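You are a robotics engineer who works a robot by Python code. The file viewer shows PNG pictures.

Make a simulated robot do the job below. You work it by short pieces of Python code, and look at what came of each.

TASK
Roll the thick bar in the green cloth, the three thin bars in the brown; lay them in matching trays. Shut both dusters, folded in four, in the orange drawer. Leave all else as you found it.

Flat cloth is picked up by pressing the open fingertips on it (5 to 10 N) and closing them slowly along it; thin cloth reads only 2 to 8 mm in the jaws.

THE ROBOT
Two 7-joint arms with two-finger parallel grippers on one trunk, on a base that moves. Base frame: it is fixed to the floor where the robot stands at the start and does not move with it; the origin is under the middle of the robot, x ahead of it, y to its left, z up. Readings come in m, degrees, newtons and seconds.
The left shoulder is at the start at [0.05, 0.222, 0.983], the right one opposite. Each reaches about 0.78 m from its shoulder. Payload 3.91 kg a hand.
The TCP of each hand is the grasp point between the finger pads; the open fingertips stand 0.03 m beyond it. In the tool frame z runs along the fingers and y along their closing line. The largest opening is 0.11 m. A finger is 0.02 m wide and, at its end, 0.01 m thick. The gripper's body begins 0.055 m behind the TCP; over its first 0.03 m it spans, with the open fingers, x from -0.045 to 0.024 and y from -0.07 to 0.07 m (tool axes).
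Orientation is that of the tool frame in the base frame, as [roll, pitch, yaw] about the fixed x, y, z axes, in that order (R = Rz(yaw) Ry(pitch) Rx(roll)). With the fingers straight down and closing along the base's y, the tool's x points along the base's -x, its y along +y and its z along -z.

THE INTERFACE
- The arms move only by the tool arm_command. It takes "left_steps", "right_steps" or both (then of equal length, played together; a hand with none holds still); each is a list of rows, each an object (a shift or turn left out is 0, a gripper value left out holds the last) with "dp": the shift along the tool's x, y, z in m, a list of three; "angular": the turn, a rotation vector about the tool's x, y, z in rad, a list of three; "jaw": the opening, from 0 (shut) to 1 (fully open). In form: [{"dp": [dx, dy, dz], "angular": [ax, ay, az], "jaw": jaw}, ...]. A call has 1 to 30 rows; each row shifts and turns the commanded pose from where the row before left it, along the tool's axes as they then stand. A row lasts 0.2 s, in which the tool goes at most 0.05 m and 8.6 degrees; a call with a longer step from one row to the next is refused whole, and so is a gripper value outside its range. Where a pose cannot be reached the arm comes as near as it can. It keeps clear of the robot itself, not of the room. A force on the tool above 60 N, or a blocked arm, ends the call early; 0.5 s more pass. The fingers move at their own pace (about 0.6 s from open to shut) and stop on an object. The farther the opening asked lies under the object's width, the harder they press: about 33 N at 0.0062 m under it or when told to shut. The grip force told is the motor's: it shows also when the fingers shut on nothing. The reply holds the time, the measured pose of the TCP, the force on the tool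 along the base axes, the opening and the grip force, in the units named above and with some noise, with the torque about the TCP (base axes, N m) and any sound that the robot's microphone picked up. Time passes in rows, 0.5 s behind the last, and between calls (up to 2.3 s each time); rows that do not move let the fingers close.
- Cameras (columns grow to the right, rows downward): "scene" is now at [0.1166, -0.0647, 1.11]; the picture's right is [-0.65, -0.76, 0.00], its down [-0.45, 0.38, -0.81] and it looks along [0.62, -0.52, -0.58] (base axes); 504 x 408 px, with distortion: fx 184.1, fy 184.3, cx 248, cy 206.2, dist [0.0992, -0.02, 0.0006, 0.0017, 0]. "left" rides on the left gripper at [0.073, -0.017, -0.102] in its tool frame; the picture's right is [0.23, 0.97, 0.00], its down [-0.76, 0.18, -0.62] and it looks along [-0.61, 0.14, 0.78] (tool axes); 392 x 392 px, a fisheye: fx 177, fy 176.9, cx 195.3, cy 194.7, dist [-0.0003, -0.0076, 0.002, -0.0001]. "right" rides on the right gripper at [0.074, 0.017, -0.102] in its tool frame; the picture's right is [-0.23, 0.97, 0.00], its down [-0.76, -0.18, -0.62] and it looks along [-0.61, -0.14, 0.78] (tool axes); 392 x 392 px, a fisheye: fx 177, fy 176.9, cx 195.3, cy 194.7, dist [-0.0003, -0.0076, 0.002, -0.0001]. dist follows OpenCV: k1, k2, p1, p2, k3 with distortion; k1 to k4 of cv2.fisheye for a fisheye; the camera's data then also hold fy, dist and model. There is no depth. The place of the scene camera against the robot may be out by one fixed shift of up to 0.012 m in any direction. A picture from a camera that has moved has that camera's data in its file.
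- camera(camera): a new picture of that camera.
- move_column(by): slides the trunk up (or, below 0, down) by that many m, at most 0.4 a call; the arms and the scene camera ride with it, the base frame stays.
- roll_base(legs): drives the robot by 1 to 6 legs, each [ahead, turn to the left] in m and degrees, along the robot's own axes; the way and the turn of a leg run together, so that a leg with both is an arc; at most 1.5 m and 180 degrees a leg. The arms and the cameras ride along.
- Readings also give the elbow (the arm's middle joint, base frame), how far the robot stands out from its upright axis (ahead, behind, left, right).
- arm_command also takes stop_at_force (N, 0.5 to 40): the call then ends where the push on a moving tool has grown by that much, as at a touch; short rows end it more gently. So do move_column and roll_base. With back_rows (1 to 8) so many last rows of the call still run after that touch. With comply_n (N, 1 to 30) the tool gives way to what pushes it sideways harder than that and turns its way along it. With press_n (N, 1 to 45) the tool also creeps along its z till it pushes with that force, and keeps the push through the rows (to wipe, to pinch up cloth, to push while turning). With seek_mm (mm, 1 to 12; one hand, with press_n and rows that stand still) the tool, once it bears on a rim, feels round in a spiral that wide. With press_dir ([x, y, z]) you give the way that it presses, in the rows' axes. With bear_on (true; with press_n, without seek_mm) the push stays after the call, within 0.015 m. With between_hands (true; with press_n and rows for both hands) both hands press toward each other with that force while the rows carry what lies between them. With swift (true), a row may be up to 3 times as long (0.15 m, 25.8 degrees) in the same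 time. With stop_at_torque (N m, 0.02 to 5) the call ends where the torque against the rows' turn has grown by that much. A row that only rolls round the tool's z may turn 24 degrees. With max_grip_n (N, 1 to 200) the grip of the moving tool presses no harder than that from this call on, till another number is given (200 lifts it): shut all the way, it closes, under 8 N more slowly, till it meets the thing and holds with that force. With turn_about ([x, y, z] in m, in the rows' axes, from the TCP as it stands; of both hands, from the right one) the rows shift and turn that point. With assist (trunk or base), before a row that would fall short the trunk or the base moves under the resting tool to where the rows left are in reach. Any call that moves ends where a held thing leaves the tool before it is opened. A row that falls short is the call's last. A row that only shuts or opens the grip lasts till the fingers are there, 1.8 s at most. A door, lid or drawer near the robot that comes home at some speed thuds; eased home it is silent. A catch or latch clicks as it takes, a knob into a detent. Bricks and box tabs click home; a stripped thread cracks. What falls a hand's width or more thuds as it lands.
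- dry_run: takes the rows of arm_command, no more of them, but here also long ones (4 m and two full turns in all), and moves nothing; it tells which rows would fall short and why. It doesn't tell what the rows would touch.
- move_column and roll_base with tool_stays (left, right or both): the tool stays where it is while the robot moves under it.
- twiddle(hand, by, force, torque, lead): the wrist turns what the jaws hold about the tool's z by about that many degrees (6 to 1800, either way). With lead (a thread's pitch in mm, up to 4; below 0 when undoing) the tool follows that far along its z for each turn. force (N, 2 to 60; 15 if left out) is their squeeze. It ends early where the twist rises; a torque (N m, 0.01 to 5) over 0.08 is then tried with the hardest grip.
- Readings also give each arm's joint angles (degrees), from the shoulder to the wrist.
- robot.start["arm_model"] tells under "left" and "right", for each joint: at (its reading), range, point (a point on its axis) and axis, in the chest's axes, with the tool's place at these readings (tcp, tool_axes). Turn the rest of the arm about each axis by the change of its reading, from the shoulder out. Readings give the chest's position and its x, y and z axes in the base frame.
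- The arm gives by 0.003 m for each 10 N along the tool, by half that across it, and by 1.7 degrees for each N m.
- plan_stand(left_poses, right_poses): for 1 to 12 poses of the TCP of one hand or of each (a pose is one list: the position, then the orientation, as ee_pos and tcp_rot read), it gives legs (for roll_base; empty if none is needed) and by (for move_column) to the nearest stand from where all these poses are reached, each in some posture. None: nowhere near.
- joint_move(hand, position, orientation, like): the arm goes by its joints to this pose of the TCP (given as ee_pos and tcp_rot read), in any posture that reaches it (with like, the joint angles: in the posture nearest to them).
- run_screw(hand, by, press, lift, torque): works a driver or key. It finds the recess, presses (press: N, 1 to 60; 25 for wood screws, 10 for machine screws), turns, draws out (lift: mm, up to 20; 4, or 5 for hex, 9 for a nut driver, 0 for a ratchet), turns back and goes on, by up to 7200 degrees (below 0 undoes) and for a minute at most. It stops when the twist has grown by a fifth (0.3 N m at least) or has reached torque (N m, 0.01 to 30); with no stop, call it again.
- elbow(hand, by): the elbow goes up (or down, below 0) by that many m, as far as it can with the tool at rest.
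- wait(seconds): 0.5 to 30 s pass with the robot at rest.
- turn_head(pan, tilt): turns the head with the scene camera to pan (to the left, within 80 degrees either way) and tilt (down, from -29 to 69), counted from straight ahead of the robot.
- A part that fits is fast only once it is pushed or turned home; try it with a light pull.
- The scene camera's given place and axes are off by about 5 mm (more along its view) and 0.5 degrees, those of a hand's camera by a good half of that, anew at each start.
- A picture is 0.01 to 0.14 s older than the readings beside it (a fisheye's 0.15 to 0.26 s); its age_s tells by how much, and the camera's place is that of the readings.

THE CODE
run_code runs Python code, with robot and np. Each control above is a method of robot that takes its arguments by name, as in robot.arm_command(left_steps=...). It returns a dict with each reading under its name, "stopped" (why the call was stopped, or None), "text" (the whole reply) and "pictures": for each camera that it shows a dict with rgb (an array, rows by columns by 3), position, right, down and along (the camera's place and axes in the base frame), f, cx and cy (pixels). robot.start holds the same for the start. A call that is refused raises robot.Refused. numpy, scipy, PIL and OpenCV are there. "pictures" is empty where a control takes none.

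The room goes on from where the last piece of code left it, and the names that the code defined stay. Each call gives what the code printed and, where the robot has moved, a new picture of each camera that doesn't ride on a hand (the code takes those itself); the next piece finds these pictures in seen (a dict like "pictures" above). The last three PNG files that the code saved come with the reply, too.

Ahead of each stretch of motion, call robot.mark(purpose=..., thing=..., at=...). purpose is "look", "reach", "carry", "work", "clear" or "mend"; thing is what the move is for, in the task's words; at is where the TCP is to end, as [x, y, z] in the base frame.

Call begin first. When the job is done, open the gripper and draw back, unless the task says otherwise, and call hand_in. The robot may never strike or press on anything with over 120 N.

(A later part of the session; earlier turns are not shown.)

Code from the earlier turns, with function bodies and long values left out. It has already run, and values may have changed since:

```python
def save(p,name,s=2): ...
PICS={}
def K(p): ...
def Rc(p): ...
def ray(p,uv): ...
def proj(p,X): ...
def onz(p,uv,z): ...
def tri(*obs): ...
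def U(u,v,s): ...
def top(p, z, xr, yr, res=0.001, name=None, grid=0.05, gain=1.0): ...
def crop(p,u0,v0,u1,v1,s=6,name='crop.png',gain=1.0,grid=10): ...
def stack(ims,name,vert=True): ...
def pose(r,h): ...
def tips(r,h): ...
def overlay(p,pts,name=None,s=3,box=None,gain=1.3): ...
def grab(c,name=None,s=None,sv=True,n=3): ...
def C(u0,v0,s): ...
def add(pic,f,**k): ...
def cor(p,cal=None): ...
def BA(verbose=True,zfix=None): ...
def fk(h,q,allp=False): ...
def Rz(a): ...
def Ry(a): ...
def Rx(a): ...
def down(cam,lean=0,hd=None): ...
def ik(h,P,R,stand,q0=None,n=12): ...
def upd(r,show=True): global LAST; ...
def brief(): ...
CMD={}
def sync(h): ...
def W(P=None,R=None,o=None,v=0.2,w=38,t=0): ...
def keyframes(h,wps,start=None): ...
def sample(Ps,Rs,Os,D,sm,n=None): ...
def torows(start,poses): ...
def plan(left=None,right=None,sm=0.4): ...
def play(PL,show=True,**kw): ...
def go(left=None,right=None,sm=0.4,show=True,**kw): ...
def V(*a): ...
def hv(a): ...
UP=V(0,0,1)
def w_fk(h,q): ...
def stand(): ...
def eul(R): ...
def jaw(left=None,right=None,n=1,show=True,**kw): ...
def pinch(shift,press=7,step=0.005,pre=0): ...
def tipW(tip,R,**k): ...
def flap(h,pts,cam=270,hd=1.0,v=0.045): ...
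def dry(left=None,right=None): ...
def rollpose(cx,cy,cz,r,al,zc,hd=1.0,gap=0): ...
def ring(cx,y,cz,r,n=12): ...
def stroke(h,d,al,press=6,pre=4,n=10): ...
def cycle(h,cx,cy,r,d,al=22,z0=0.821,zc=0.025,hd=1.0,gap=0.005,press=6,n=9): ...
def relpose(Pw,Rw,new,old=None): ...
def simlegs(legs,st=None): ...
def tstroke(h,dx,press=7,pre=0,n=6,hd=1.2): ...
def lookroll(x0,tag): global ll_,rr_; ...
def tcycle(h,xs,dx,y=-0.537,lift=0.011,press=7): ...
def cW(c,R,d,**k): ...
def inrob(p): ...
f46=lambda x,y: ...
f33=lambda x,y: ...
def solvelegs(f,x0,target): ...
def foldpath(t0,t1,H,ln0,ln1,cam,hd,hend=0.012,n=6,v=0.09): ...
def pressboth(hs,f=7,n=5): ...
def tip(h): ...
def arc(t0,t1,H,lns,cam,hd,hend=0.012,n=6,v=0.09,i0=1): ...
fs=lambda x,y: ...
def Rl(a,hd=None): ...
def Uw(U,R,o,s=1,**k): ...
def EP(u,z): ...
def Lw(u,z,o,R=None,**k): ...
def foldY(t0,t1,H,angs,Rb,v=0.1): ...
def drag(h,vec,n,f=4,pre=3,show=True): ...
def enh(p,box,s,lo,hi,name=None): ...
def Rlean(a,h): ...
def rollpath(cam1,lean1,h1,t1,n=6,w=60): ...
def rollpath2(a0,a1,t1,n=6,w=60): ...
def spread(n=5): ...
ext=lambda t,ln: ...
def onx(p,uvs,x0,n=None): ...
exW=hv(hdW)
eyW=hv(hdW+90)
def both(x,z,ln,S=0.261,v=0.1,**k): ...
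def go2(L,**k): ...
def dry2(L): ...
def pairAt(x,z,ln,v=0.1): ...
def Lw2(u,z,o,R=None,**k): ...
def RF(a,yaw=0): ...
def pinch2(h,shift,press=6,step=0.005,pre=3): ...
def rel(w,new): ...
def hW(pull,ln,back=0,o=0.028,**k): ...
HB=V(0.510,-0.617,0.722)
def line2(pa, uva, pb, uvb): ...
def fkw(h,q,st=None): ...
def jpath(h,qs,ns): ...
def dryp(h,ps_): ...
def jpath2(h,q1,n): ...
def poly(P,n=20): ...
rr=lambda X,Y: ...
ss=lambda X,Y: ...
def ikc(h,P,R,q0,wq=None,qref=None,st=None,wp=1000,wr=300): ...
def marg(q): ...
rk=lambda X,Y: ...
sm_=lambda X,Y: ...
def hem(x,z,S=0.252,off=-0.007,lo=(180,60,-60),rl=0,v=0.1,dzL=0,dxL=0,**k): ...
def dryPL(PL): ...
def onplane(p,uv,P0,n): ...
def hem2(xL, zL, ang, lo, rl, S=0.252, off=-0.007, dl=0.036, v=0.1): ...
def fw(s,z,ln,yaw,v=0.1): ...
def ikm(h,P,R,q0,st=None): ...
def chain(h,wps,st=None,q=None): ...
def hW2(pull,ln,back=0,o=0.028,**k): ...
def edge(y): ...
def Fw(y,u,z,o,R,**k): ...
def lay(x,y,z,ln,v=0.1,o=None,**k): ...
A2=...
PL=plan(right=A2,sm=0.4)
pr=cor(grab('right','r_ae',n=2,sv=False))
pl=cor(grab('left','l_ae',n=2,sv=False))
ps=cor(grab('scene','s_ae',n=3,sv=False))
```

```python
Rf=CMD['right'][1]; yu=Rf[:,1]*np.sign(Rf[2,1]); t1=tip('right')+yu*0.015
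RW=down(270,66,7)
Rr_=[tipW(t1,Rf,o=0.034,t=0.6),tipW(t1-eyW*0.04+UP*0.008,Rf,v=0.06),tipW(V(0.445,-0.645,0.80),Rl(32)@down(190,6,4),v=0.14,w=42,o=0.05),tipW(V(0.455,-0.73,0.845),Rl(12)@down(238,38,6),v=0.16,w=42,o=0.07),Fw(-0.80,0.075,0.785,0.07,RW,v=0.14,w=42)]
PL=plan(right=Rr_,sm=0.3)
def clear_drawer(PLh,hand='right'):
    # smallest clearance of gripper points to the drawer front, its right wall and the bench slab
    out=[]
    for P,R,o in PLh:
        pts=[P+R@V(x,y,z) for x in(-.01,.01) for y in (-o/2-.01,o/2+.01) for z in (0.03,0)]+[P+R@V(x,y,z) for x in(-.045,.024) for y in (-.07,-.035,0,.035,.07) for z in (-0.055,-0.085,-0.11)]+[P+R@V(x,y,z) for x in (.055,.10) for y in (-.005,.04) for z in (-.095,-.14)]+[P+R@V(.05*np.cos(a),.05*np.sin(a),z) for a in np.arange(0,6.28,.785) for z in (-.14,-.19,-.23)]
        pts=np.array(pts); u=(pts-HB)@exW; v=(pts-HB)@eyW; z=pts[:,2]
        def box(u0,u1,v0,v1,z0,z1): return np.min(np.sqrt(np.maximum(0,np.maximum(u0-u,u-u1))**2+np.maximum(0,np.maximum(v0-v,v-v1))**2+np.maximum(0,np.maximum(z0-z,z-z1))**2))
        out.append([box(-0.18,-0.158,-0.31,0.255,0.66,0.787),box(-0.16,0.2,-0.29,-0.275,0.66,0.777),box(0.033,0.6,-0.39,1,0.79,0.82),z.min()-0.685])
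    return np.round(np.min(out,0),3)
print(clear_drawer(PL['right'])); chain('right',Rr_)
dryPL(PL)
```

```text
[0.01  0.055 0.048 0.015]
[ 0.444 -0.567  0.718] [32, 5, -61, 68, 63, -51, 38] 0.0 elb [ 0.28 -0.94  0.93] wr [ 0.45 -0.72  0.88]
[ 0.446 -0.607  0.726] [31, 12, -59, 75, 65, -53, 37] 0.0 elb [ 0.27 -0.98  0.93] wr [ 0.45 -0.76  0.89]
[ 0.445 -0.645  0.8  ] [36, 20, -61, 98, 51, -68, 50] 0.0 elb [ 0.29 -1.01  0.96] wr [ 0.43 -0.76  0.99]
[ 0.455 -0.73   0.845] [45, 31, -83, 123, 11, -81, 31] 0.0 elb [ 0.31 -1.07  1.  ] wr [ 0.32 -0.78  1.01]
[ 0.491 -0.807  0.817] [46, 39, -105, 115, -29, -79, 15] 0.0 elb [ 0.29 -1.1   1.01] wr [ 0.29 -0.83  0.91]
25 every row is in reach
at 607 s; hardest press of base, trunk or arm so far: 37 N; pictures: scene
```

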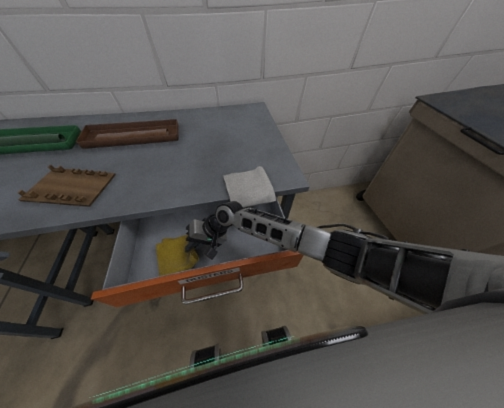

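```python
cl=[clear_drawer([p])[0] for p in PL['right']]; print(cl)
if np.argmin(cl)<4 or min(cl)>=0.01:
    robot.mark(purpose='clear',thing='yellow duster',at=Rr_[2]['P'].tolist())
    robot.mark(purpose='reach',thing='white duster',at=Rr_[-1]['P'].tolist())
    play(PL)
    pr=cor(grab('right','r_af',n=4,sv=False)); pl=cor(grab('left','l_af',n=3,sv=False))
    stack([crop(pr,110,50,290,230,5,None,1.1),crop(pl,150,0,280,110,6,None,1.5)],'c.png',False)
```

```text
[np.float64(0.01), np.float64(0.013), np.float64(0.017), np.float64(0.02), np.float64(0.022), np.float64(0.024), np.float64(0.03), np.float64(0.047), np.float64(0.07), np.float64(0.079), np.float64(0.078), np.float64(0.076), np.float64(0.074), np.float64(0.072), np.float64(0.071), np.float64(0.07), np.float64(0.07), np.float64(0.071), np.float64(0.069), np.float64(0.055), np.float64(0.041), np.float64(0.028), np.float64(0.021), np.float64(0.017), np.float64(0.013)]
t 612.0 stopped: None base [0.0497, -0.7233, 3.0] chest 1.1835
  left [0.3774, -0.2675, 0.9162] [-171.2, -24.8, -86.6] F [-0.1, -0.4, -0.3] open 0.0298 grip 0.0 q [72, 94, -92, 99, -65, 61, -93] elb [0.072, -0.199, 1.183]
  right [0.4658, -0.8103, 0.8281] [-114.1, 0.0, -83.1] F [-1.3, 2.4, 2.2] open 0.0703 grip 0.1 q [50, 37, -109, 115, -28, -81, 18] elb [0.308, -1.096, 1.021]
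  >> right joints allow a turn about the tool's z of: [220.0, -220.0]
  >> hardest press of base, trunk or arm so far: 37 N
  >> stops so far: 2, the hardest at 67 N
at 612 s; hardest press of base, trunk or arm so far: 37 N; pictures: scene, c.png
```

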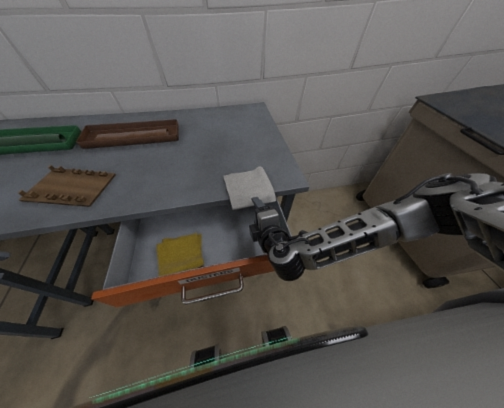

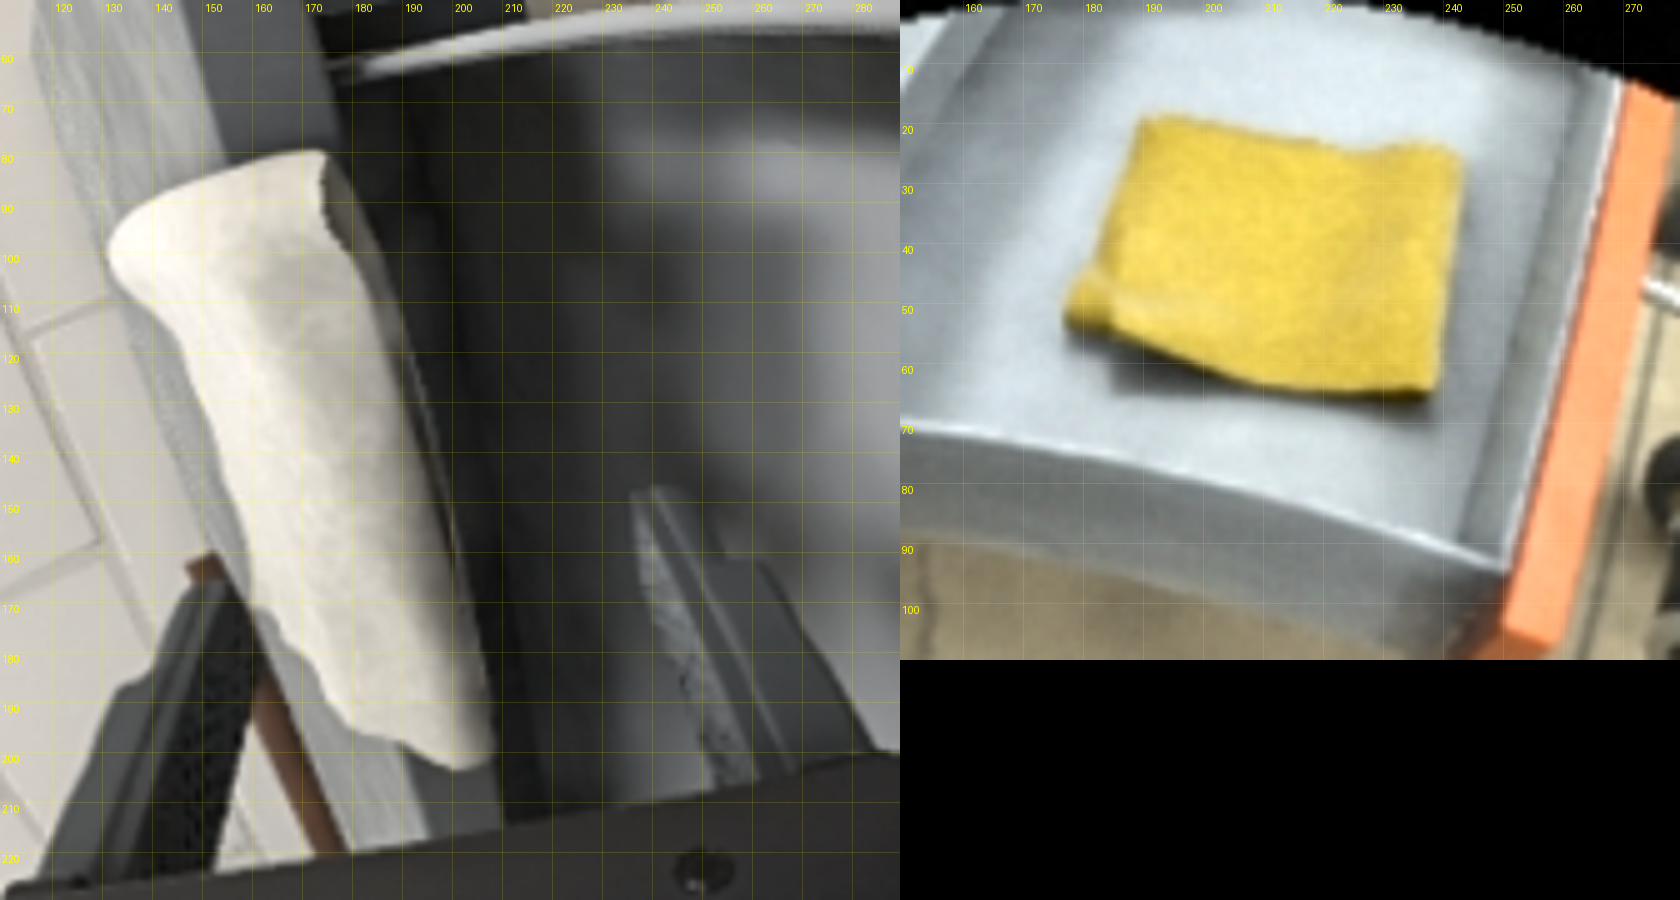

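```python
for uv in [(185,103),(195,132),(201,158),(207,195)]:
    d=ray(pr,uv)[0]; print(uv,[np.round(pr['position']+d*(x-pr['position'][0])/d[0],3).tolist() for x in (0.515,0.525,0.535)])
Rr_=[Fw(-0.80,0.038,0.778,0.07,RW,v=0.08),Fw(-0.80,0.0055,0.780,0.07,RW,v=0.06),Fw(-0.80,0.005,0.805,0.056,RW,v=0.05),Fw(-0.80,0.0045,0.822,0.042,RW,v=0.04)]
PL=plan(right=Rr_,sm=0.3); print([clear_drawer([p]).tolist() for p in PL['right']]); dryPL(PL)
```

```text
(185, 103) [[0.515, -0.858, 0.806], [0.525, -0.856, 0.803], [0.535, -0.853, 0.799]]
(195, 132) [[0.515, -0.828, 0.803], [0.525, -0.823, 0.799], [0.535, -0.819, 0.795]]
(201, 158) [[0.515, -0.798, 0.802], [0.525, -0.791, 0.798], [0.535, -0.784, 0.795]]
(207, 195) [[0.515, -0.744, 0.804], [0.525, -0.733, 0.8], [0.535, -0.723, 0.796]]
[[0.012, 0.054, 0.052, 0.09], [0.016, 0.051, 0.041, 0.087], [0.018, 0.049, 0.033, 0.085], [0.024, 0.048, 0.032, 0.084], [0.034, 0.049, 0.028, 0.085], [0.043, 0.052, 0.019, 0.089], [0.048, 0.06, 0.01, 0.1], [0.053, 0.064, 0.008, 0.113], [0.057, 0.067, 0.008, 0.124], [0.059, 0.068, 0.008, 0.127]]
10 every row is in reach
at 612 s; hardest press of base, trunk or arm so far: 37 N; pictures: scene
```

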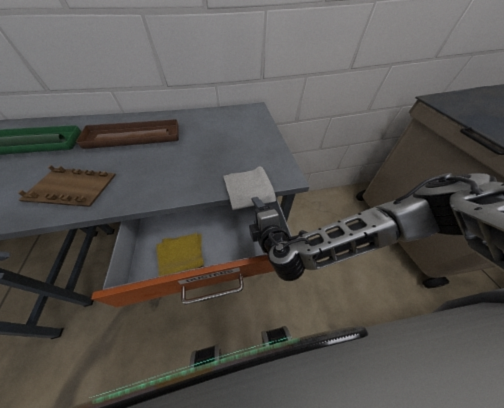

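```python
robot.mark(purpose='reach',thing='white duster',at=Rr_[-1]['P'].tolist())
play(PL)
pr=cor(grab('right','r_ag',n=3,sv=False)); crop(pr,130,60,260,230,6,'c.png',1.1)
```

```text
t 614.3 stopped: None base [0.0497, -0.7233, 3.0] chest 1.1835
  left [0.3775, -0.2676, 0.9163] [-171.2, -24.8, -86.6] F [0.4, 1.0, -1.3] open 0.0298 grip 0.1 q [72, 94, -92, 99, -65, 61, -93] elb [0.072, -0.199, 1.183]
  right [0.5308, -0.8028, 0.8531] [-114.2, 0.1, -83.1] F [-1.9, 3.2, 3.1] open 0.0418 grip 0.0 q [57, 36, -104, 109, -19, -73, 15] elb [0.329, -1.088, 1.042]
  >> right joints allow a turn about the tool's z of: [230.0, -220.0]
  >> hardest press of base, trunk or arm so far: 37 N
  >> stops so far: 2, the hardest at 67 N
at 614 s; hardest press of base, trunk or arm so far: 37 N; pictures: scene, c.png
```

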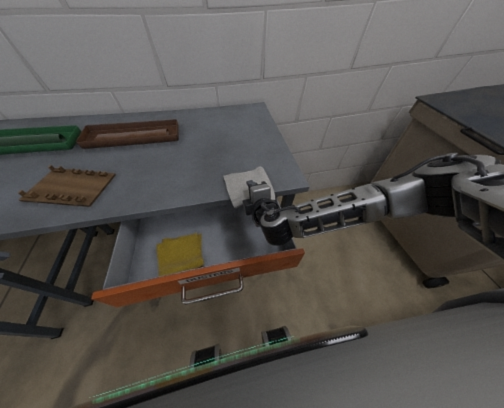

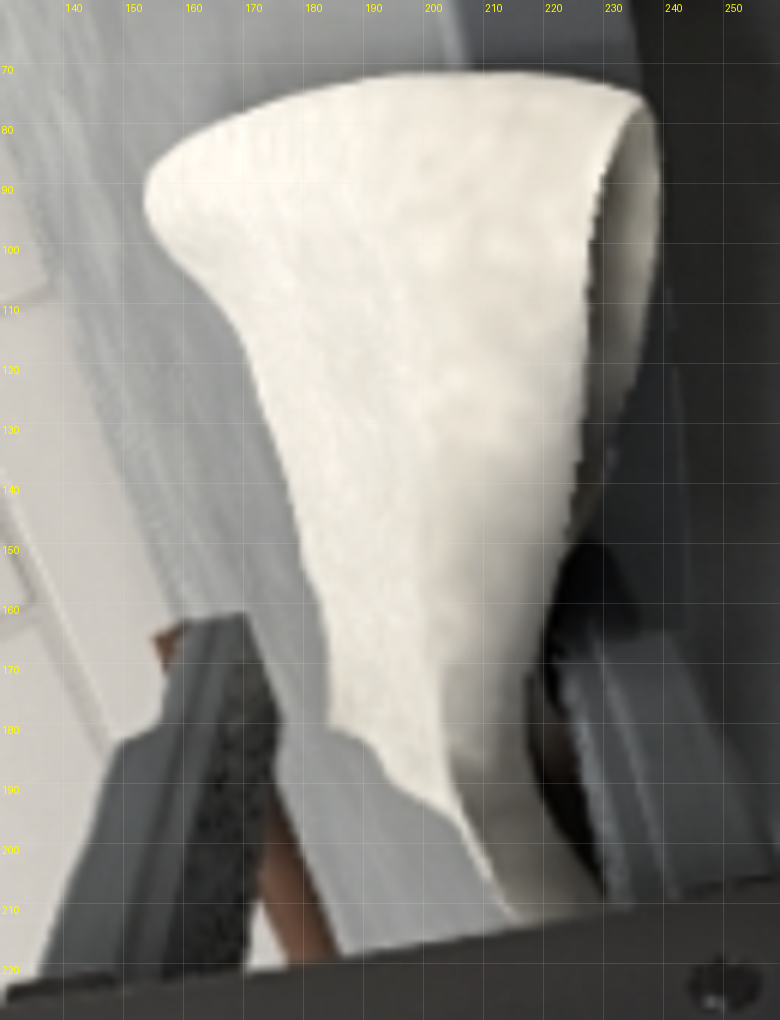

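```python
jaw(right=0)
pr=cor(grab('right','r_ah',n=4,sv=False)); crop(pr,135,60,255,225,7,'c.png',1.1)
```

```text
t 615.0 stopped: None base [0.0497, -0.7233, 3.0] chest 1.1834
  left [0.3775, -0.2676, 0.9163] [-171.2, -24.8, -86.6] F [-0.2, 0.8, -1.3] open 0.0298 grip 0.0 q [72, 94, -92, 99, -65, 61, -93] elb [0.072, -0.199, 1.183]
  right [0.5303, -0.8029, 0.8523] [-114.1, 0.1, -83.1] F [-0.6, 1.8, 3.4] open 0.0084 grip 32.9 q [57, 36, -104, 109, -19, -73, 15] elb [0.329, -1.088, 1.042]
  >> right joints allow a turn about the tool's z of: [230.0, -220.0]
  >> hardest press of base, trunk or arm so far: 37 N
  >> stops so far: 2, the hardest at 67 N
at 615 s; hardest press of base, trunk or arm so far: 37 N; pictures: scene, c.png
```

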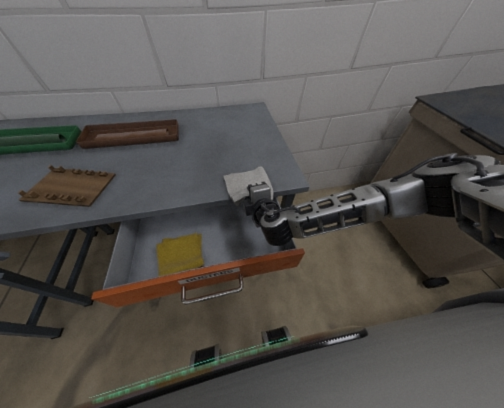

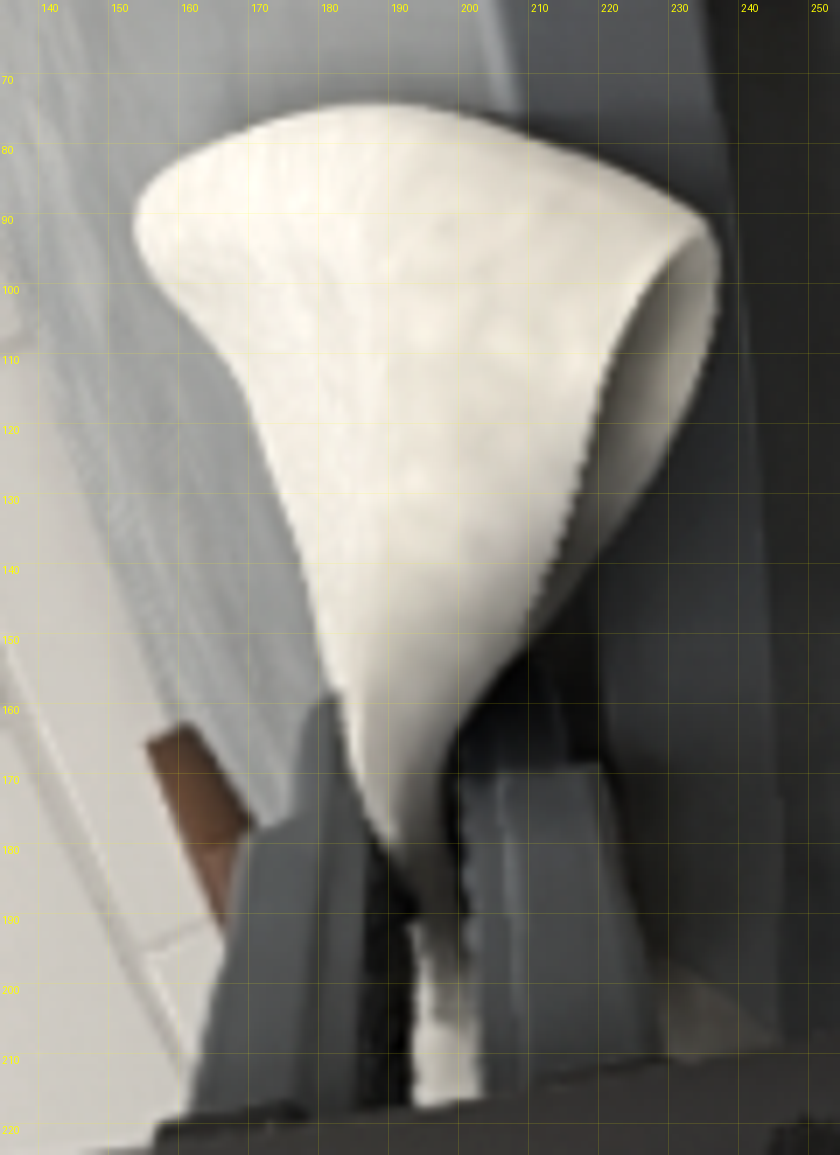

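```python
B1=[tipW(V(0.55,-0.80,0.89),down(270,48,7),v=0.1,w=30),tipW(V(0.535,-0.775,0.945),Rl(6)@down(250,26,6),v=0.1,w=34)]
B2=[tipW(V(0.475,-0.705,0.94),Rl(19)@down(203,5,4),v=0.1,w=34),lay(0.445,-0.655,0.86,25,v=0.1,w=34)]
B3=[lay(0.445,-0.648,0.805,27,0.08),lay(0.445,-0.668,0.77,30,0.07),lay(0.445,-0.715,0.732,34,0.07),lay(0.445,-0.748,0.708,37,0.05)]
chain('right',B1+B2+B3); PLall=plan(right=B1+B2+B3,sm=0.5); print(clear_drawer(PLall['right'][4:])); ok=dryPL(PLall)
if ok:
    robot.mark(purpose='carry',thing='white duster',at=B3[-1]['P'].tolist())
    go(right=B1,sm=0.5)
    pr=cor(grab('right','r_ai',n=2,sv=False)); ps=cor(grab('scene','s_ai',n=3,sv=False))
    stack([crop(pr,90,20,300,230,4,None,1.1),crop(ps,190,100,310,240,6,None,1.6)],'c.png',False)
```

```text
[ 0.55 -0.8   0.89] [61, 39, -88, 118, 15, -77, -7] 0.0 elb [ 0.33 -1.1   1.07] wr [ 0.39 -0.82  1.04]
[ 0.535 -0.775  0.945] [67, 34, -71, 113, 51, -88, 0] 0.0 elb [ 0.36 -1.08  1.09] wr [ 0.44 -0.81  1.14]
[ 0.475 -0.705  0.94 ] [55, 21, -54, 106, 64, -97, 45] 0.0 elb [ 0.35 -1.02  1.03] wr [ 0.46 -0.78  1.15]
[ 0.449 -0.655  0.86 ] [43, 15, -56, 99, 57, -87, 63] 0.0 elb [ 0.32 -0.99  0.98] wr [ 0.45 -0.75  1.06]
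[ 0.448 -0.648  0.805] [38, 15, -58, 93, 54, -78, 58] 0.0 elb [ 0.3  -0.99  0.96] wr [ 0.45 -0.75  1.  ]
[ 0.449 -0.668  0.77 ] [33, 19, -57, 91, 56, -71, 51] 0.0 elb [ 0.28 -1.01  0.95] wr [ 0.45 -0.78  0.96]
[ 0.451 -0.715  0.732] [28, 25, -53, 88, 63, -64, 39] 0.0 elb [ 0.26 -1.04  0.94] wr [ 0.46 -0.84  0.91]
[ 0.453 -0.748  0.708] [25, 28, -50, 84, 69, -60, 28] 0.0 elb [ 0.24 -1.06  0.94] wr [ 0.46 -0.88  0.88]
[0.018 0.007 0.051 0.017]
39 every row is in reach
t 617.6 stopped: None base [0.0497, -0.7233, 3.0] chest 1.1831
  left [0.3775, -0.2675, 0.9163] [-171.2, -24.8, -86.6] F [-0.4, 1.2, -0.5] open 0.0298 grip 0.0 q [72, 94, -92, 99, -65, 61, -93] elb [0.071, -0.199, 1.182]
  right [0.5239, -0.7786, 0.9711] [-157.1, 14.2, -102.3] F [0.3, 0.1, 1.5] open 0.0084 grip 33.1 q [75, 35, -81, 112, 56, -82, 5] elb [0.367, -1.083, 1.121]
  >> right joints allow a turn about the tool's z of: [230.0, -190.0]
  >> hardest press of base, trunk or arm so far: 37 N
  >> stops so far: 2, the hardest at 67 N
at 619 s; hardest press of base, trunk or arm so far: 37 N; pictures: scene, c.png
```

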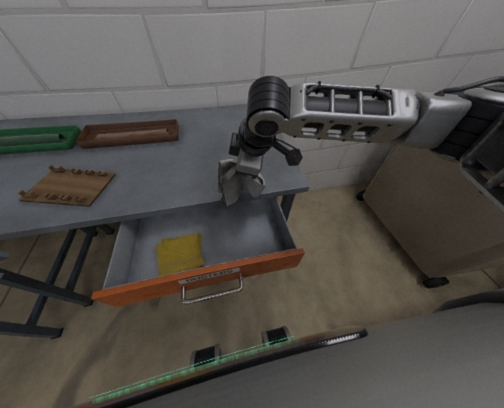

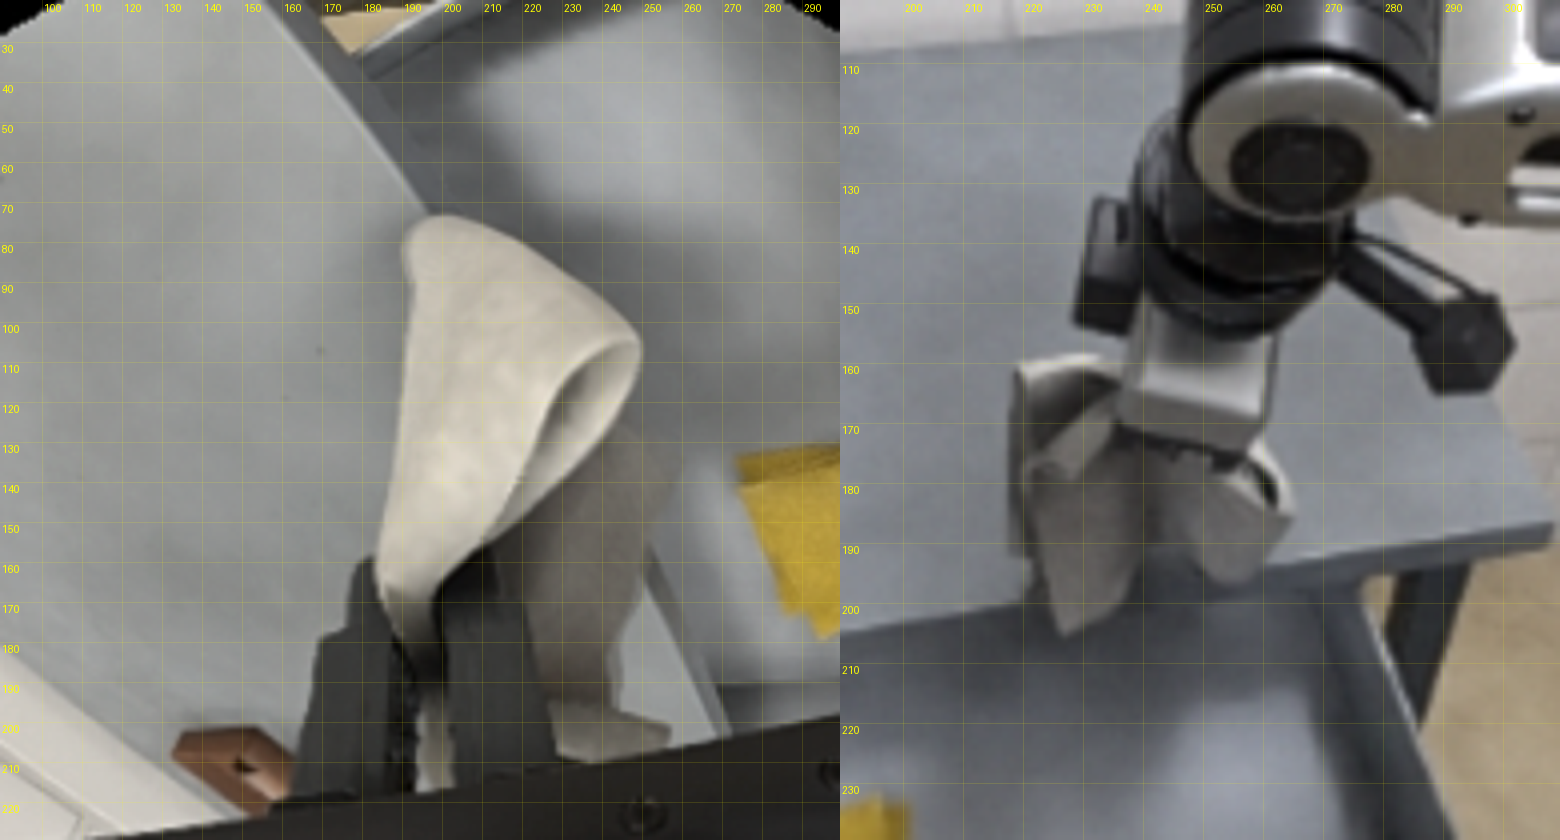

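```python
pr=cor(grab('right','r_ai',n=4,sv=False)); ps=cor(grab('scene','s_ai',n=8,sv=False)); pl=cor(grab('left','l_ai',n=2,sv=False))
stack([crop(pr,175,60,275,220,6,None,1.3),crop(ps,205,150,275,215,13,None,1.8)],'c.png',False)
Rr=CMD['right'][1]; tr=tip('right'); print(tr)
for nm,a,b in (('foot low',(258,140),(227,205)),('top low',(257,203),(222,178)),('fold top',(250,106),(265,186)),('fold foot',(198,73),(255,197))):
    X,r=tri((pr,a),(ps,b)); print(nm,np.round(X,3),r,np.round(Rr.T@(X-tr),3))
```

```text
[ 0.535 -0.775  0.945]
foot low [ 0.505 -0.721  0.846] [array([ 1.1, -1.7]), array([-0.6, -0.8])] [-0.02   0.08   0.083]
top low [ 0.499 -0.721  0.952] [array([-2.7,  3. ]), array([0.6, 1.5])] [-0.045  0.045 -0.014]
fold top [ 0.47  -0.82   0.947] [array([ 2.8, -5.3]), array([-1. , -1.1])] [ 0.055  0.043 -0.036]
fold foot [ 0.568 -0.821  0.784] [array([-0.3,  0.8]), array([0.3, 0.3])] [0.076 0.018 0.151]
at 619 s; hardest press of base, trunk or arm so far: 37 N; pictures: c.png
```

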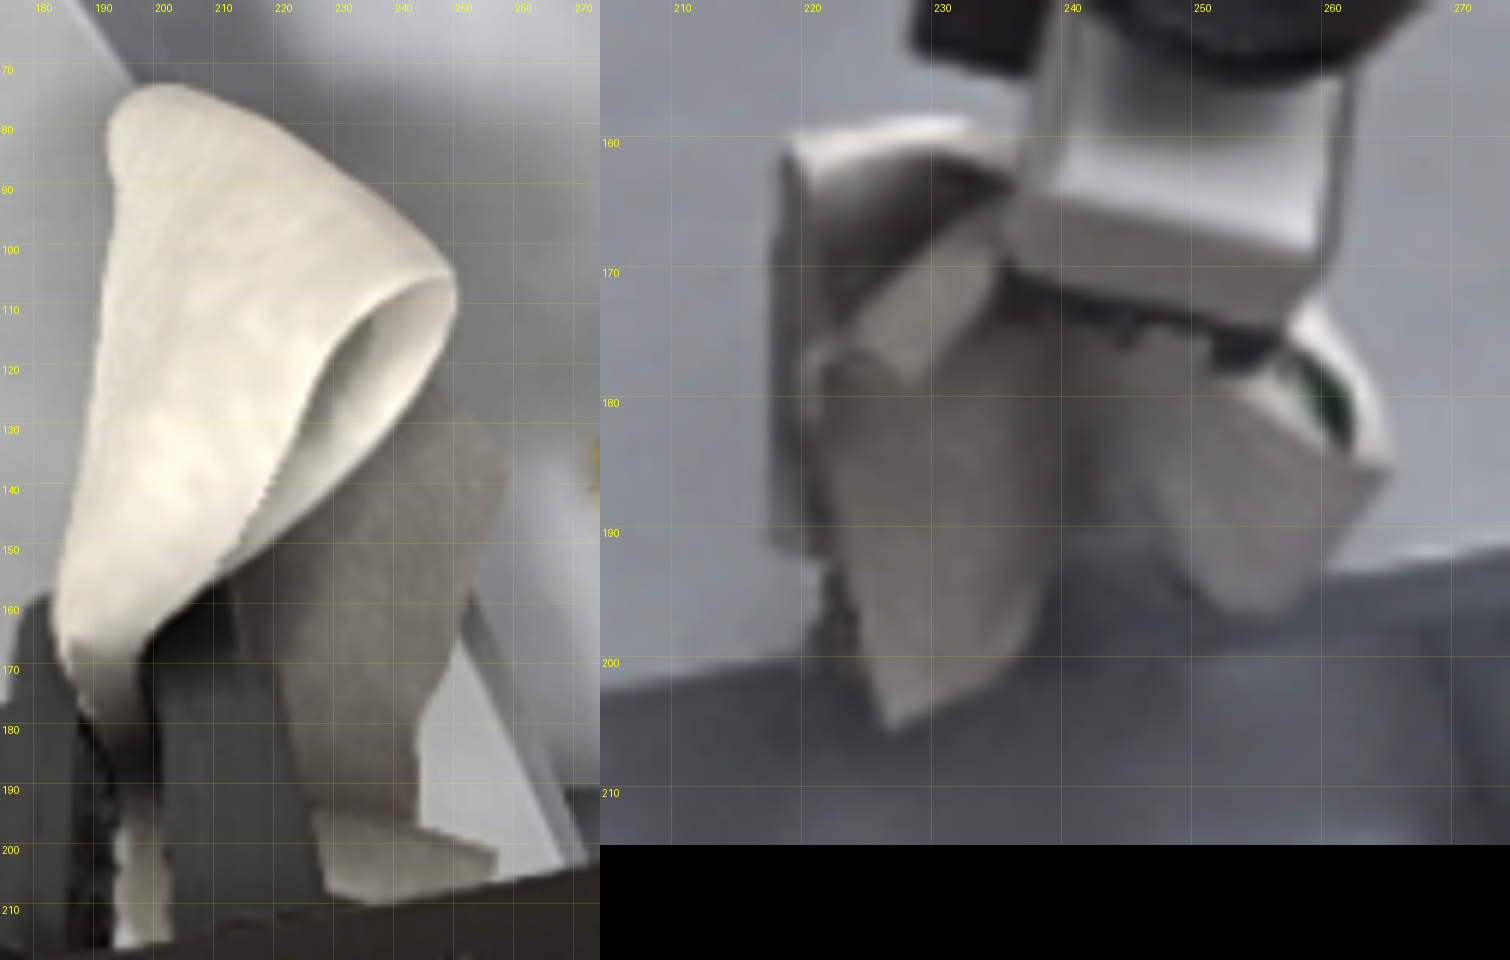

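```python
B2=[tipW(V(0.475,-0.70,0.94),Rl(19)@down(203,5,4),v=0.1,w=34),lay(0.445,-0.64,0.86,26,v=0.1,w=34)]
B3=[lay(0.445,-0.628,0.81,30,0.08),lay(0.445,-0.652,0.772,34,0.07),lay(0.445,-0.70,0.735,37,0.07),lay(0.445,-0.735,0.714,36,0.06),lay(0.445,-0.757,0.708,33,0.05)]
PL=plan(right=B2+B3,sm=0.5); print(clear_drawer(PL['right'][3:]))
if dryPL(PL) and clear_drawer(PL['right'][3:]).min()>=0.006:
    play(PL)
    pr=cor(grab('right','r_aj',n=2,sv=False)); ps=cor(grab('scene','s_aj',n=3,sv=False))
    stack([crop(pr,90,20,300,230,4,None,1.3),crop(ps,140,190,290,300,6,None,1.6)],'c.png',False)
```

```text
[0.023 0.011 0.051 0.018]
33 every row is in reach
t 626.8 stopped: None base [0.0497, -0.7233, 3.0] chest 1.183
  left [0.3775, -0.2676, 0.9163] [-171.2, -24.8, -86.6] F [-0.4, -0.6, -0.6] open 0.0298 grip 0.0 q [72, 94, -92, 99, -65, 61, -93] elb [0.071, -0.199, 1.182]
  right [0.4555, -0.7732, 0.732] [146.9, -0.1, -177.2] F [3.7, -2.0, -1.9] open 0.0043 grip 32.2 q [36, 34, -69, 85, 75, -52, 36] elb [0.279, -1.082, 0.981]
  >> right joints allow a turn about the tool's z of: [140.0, -210.0]
  >> hardest press of base, trunk or arm so far: 37 N
  >> stops so far: 2, the hardest at 67 N
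at 627 s; hardest press of base, trunk or arm so far: 37 N; pictures: scene, c.png
```

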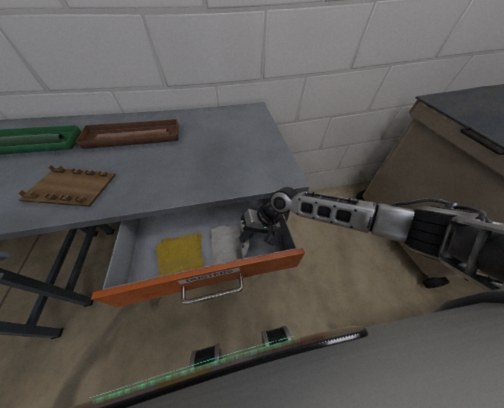

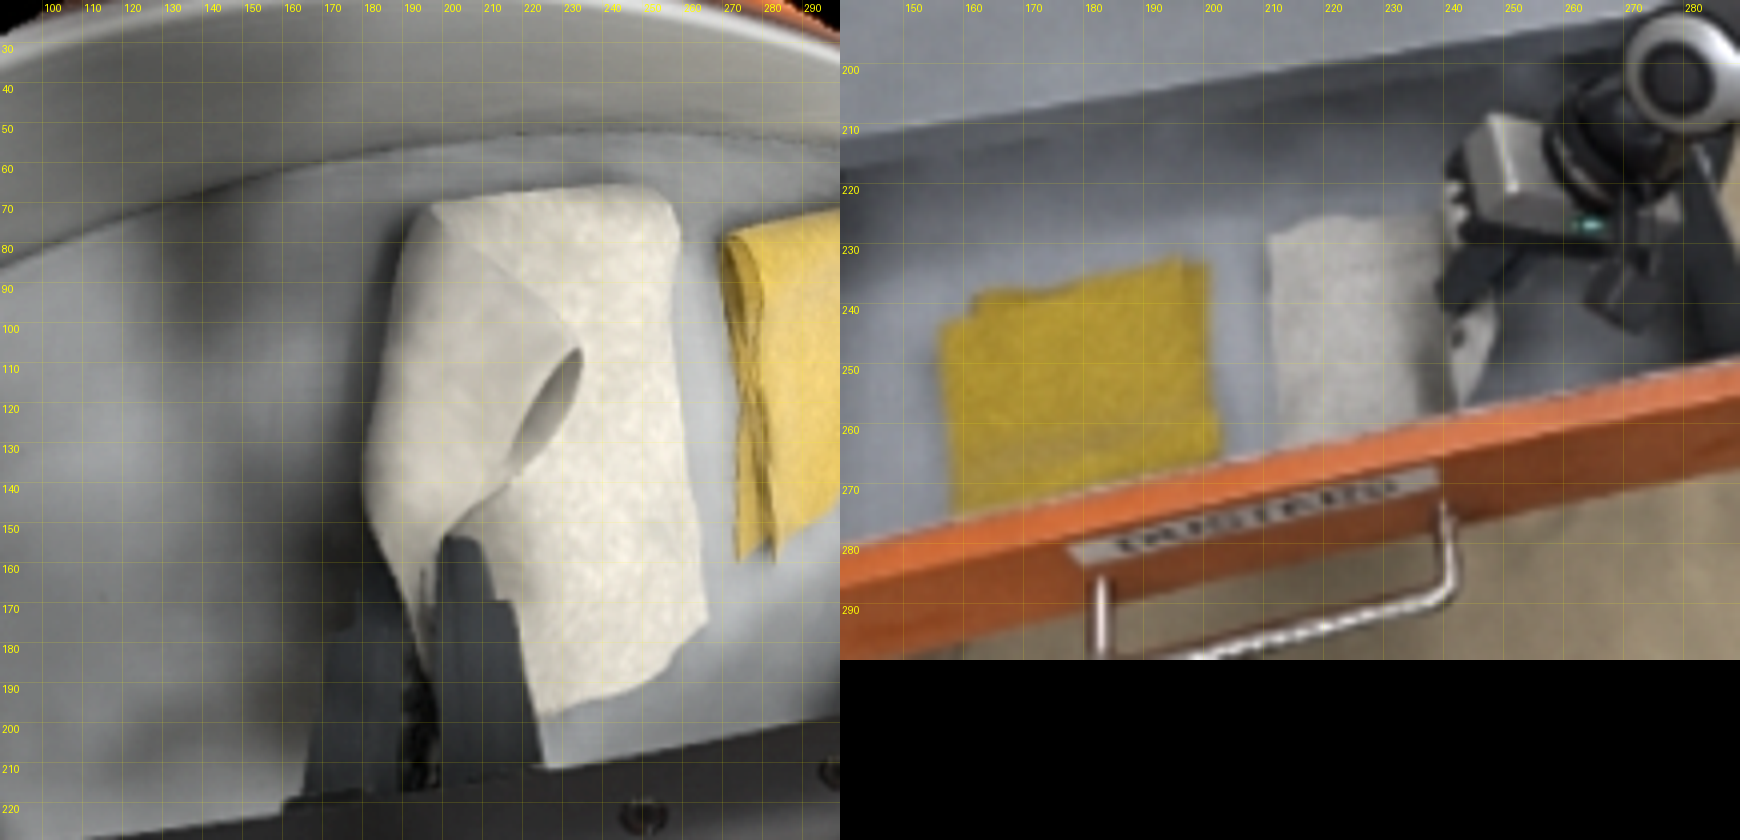

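```python
pr=cor(grab('right','r_aj',n=5,sv=False)); ps=cor(grab('scene','s_aj',n=10,sv=False)); pl=cor(grab('left','l_aj',n=2,sv=False))
stack([crop(pr,165,55,285,215,6,None,1.15),crop(ps,205,210,275,275,13,None,1.7)],'c.png',False)
Rr=CMD['right'][1]; tr=tip('right'); print(tr,pr['position'])
for nm,a,b in (('corner',(235,107),(241.5,248)),('corner2',(235,107),(241,252)),('loop start',(218,138),(242,243)),('kink',(197,71),(243,258)),('bulge',(181,140),(249,242))):
    X,r=tri((pr,a),(ps,b)); print(nm,np.round(X,3),r,np.round(Rr.T@(X-tr),3))
print(onz(pr,[(255,68),(266,175),(224,198)],0.69))
```

```text
[ 0.4533 -0.757   0.708 ] [ 0.3833 -0.8212  0.8304]
corner [ 0.402 -0.75   0.754] [array([0. , 0.1]), array([0., 0.])] [ 0.05   0.034 -0.034]
corner2 [ 0.399 -0.746  0.747] [array([-4.3, -7.3]), array([-0.5, -1.7])] [ 0.054  0.033 -0.025]
loop start [ 0.425 -0.754  0.74 ] [array([0.6, 1.2]), array([0.1, 0.3])] [ 0.028  0.021 -0.024]
kink [ 0.379 -0.752  0.729] [array([2.7, 2.3]), array([0.5, 0.6])] [ 0.074  0.019 -0.013]
bulge [ 0.422 -0.777  0.736] [array([4.4, 6.2]), array([0.5, 1.5])] [ 0.032 -0.    -0.034]
[[ 0.3766 -0.6478  0.69  ]
 [ 0.5298 -0.6358  0.69  ]
 [ 0.5243 -0.72    0.69  ]]
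at 627 s; hardest press of base, trunk or arm so far: 37 N; pictures: c.png
```

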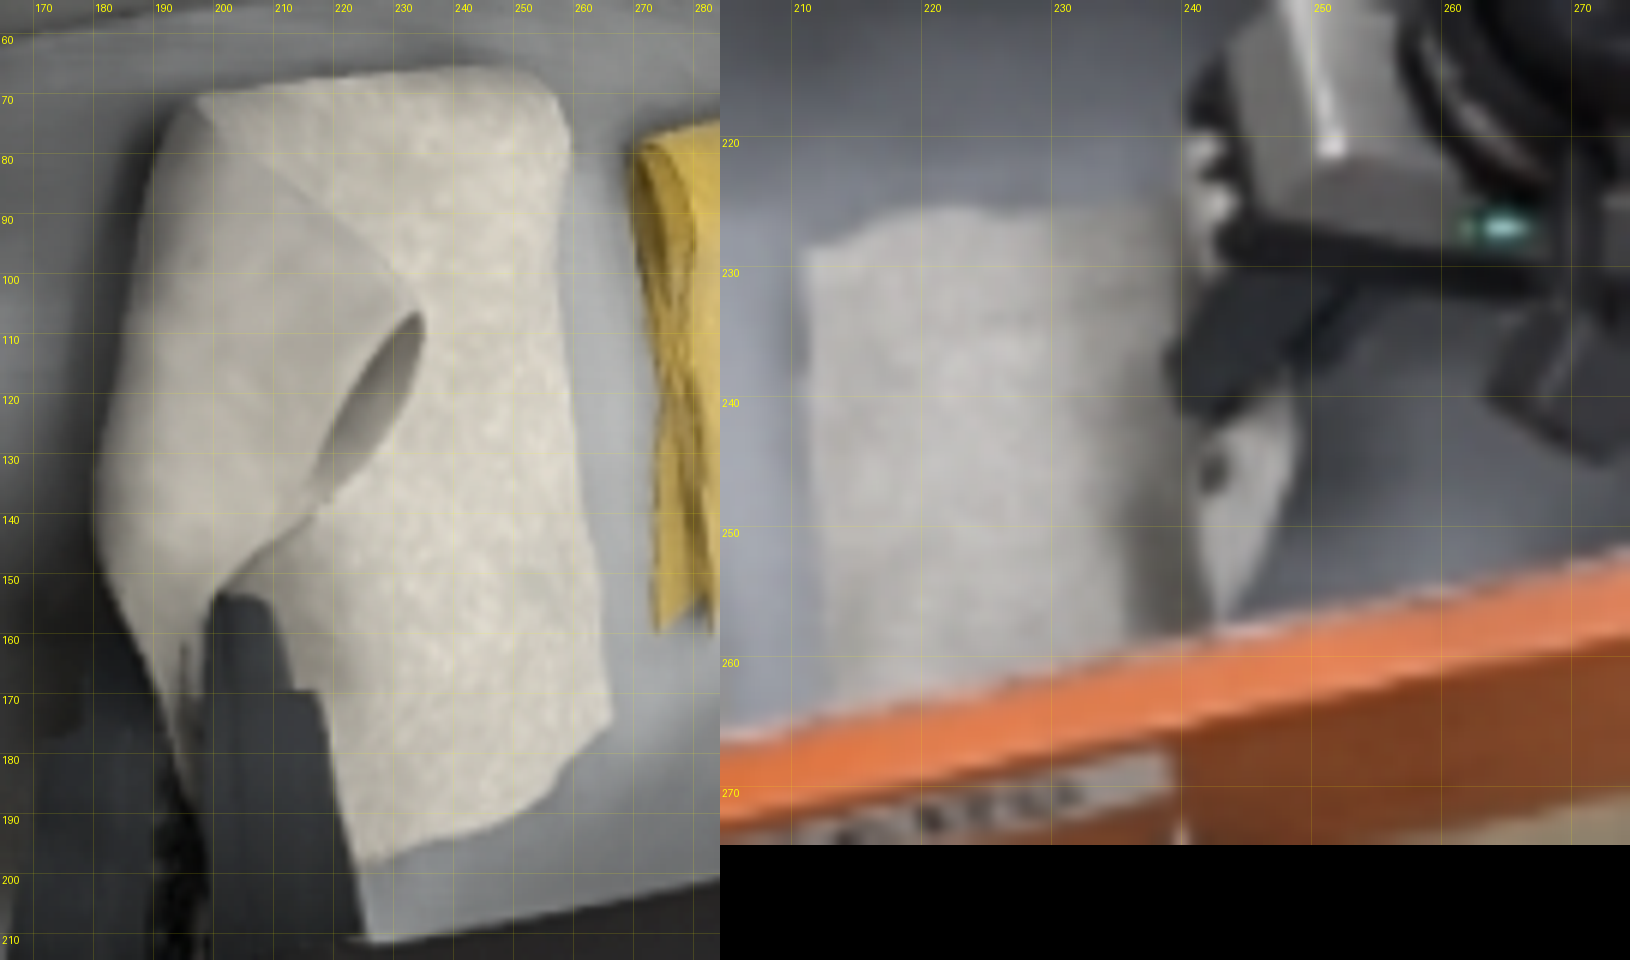

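```python
Rr_=[lay(0.445,-0.767,0.715,22,0.04,o=0.04,t=0.8),lay(0.445,-0.803,0.716,8,0.05),lay(0.445,-0.806,0.80,6,0.12)]
PL=plan(right=Rr_,sm=0.3); print([clear_drawer([p]).tolist() for p in PL['right']])
if dryPL(PL) and clear_drawer(PL['right']).min()>=0.008:
    robot.mark(purpose='clear',thing='white duster',at=Rr_[-1]['P'].tolist())
    play(PL)
    pr=cor(grab('right','r_ak',n=2,sv=False)); ps=cor(grab('scene','s_ak',n=3,sv=False))
    stack([crop(pr,130,20,340,230,4,None,1.2),crop(ps,140,190,290,300,6,None,1.6)],'c.png',False)
```

```text
[[0.025, 0.014, 0.051, 0.017], [0.029, 0.017, 0.051, 0.017], [0.034, 0.019, 0.051, 0.017], [0.039, 0.023, 0.051, 0.018], [0.043, 0.027, 0.051, 0.019], [0.047, 0.022, 0.051, 0.022], [0.05, 0.017, 0.051, 0.025], [0.061, 0.025, 0.051, 0.036], [0.079, 0.046, 0.051, 0.058], [0.085, 0.06, 0.058, 0.082], [0.085, 0.06, 0.071, 0.103], [0.085, 0.062, 0.077, 0.112]]
12 every row is in reach
t 629.6 stopped: None base [0.0497, -0.7233, 3.0] chest 1.1821
  left [0.3775, -0.2675, 0.9164] [-171.2, -24.8, -86.6] F [0.9, 1.2, -1.2] open 0.0298 grip 0.0 q [72, 94, -92, 99, -65, 61, -93] elb [0.071, -0.199, 1.182]
  right [0.4576, -0.8091, 0.8294] [174.0, -0.3, -177.2] F [2.7, -0.2, -2.8] open 0.0403 grip 0.1 q [54, 35, -75, 102, 63, -83, 63] elb [0.328, -1.085, 1.036]
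  >> right joints allow a turn about the tool's z of: [150.0, -240.0]
  >> hardest press of base, trunk or arm so far: 37 N
  >> stops so far: 2, the hardest at 67 N
at 630 s; hardest press of base, trunk or arm so far: 37 N; pictures: scene, c.png
```

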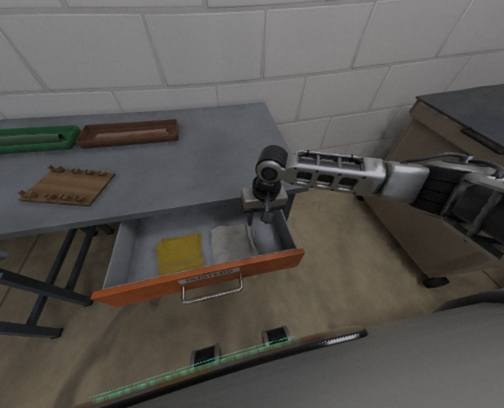

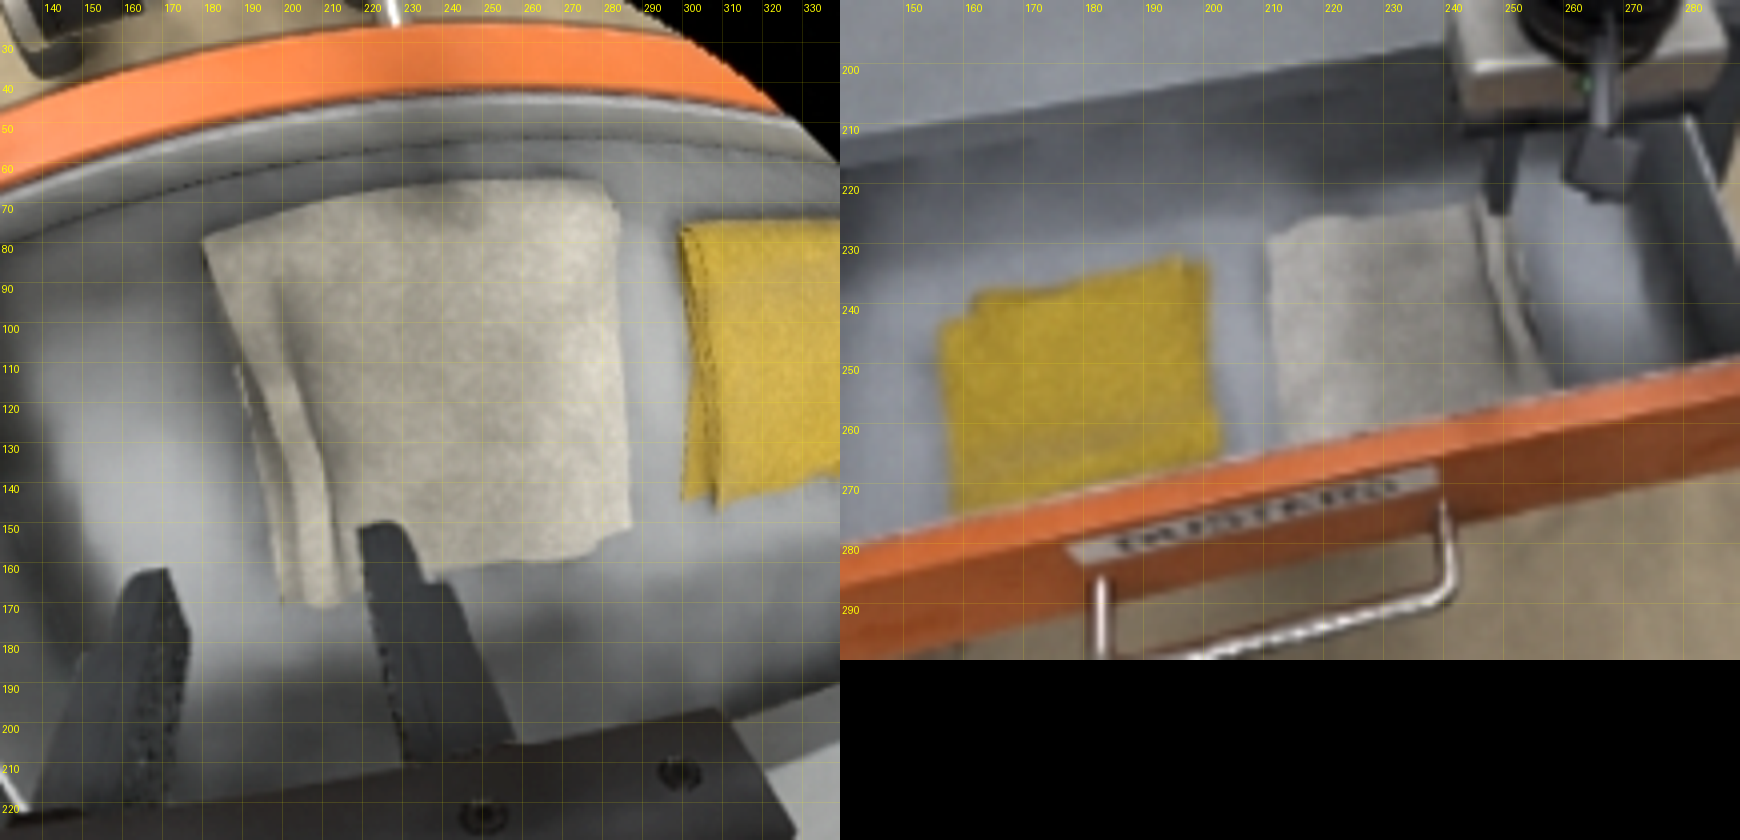

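```python
pr=cor(grab('right','r_ak',n=6,sv=False)); ps=cor(grab('scene','s_ak',n=10,sv=False)); pl=cor(grab('left','l_ak',n=4,sv=False))
a=top(pr,0.693,(0.34,0.58),(-0.86,-0.42),0.0004,None,grid=0.02,gain=1.2); b=top(ps,0.693,(0.34,0.58),(-0.86,-0.42),0.0004,None,grid=0.02,gain=1.7)
stack([a,b],'c.png',True)
```

```text
at 630 s; hardest press of base, trunk or arm so far: 37 N; pictures: c.png
```

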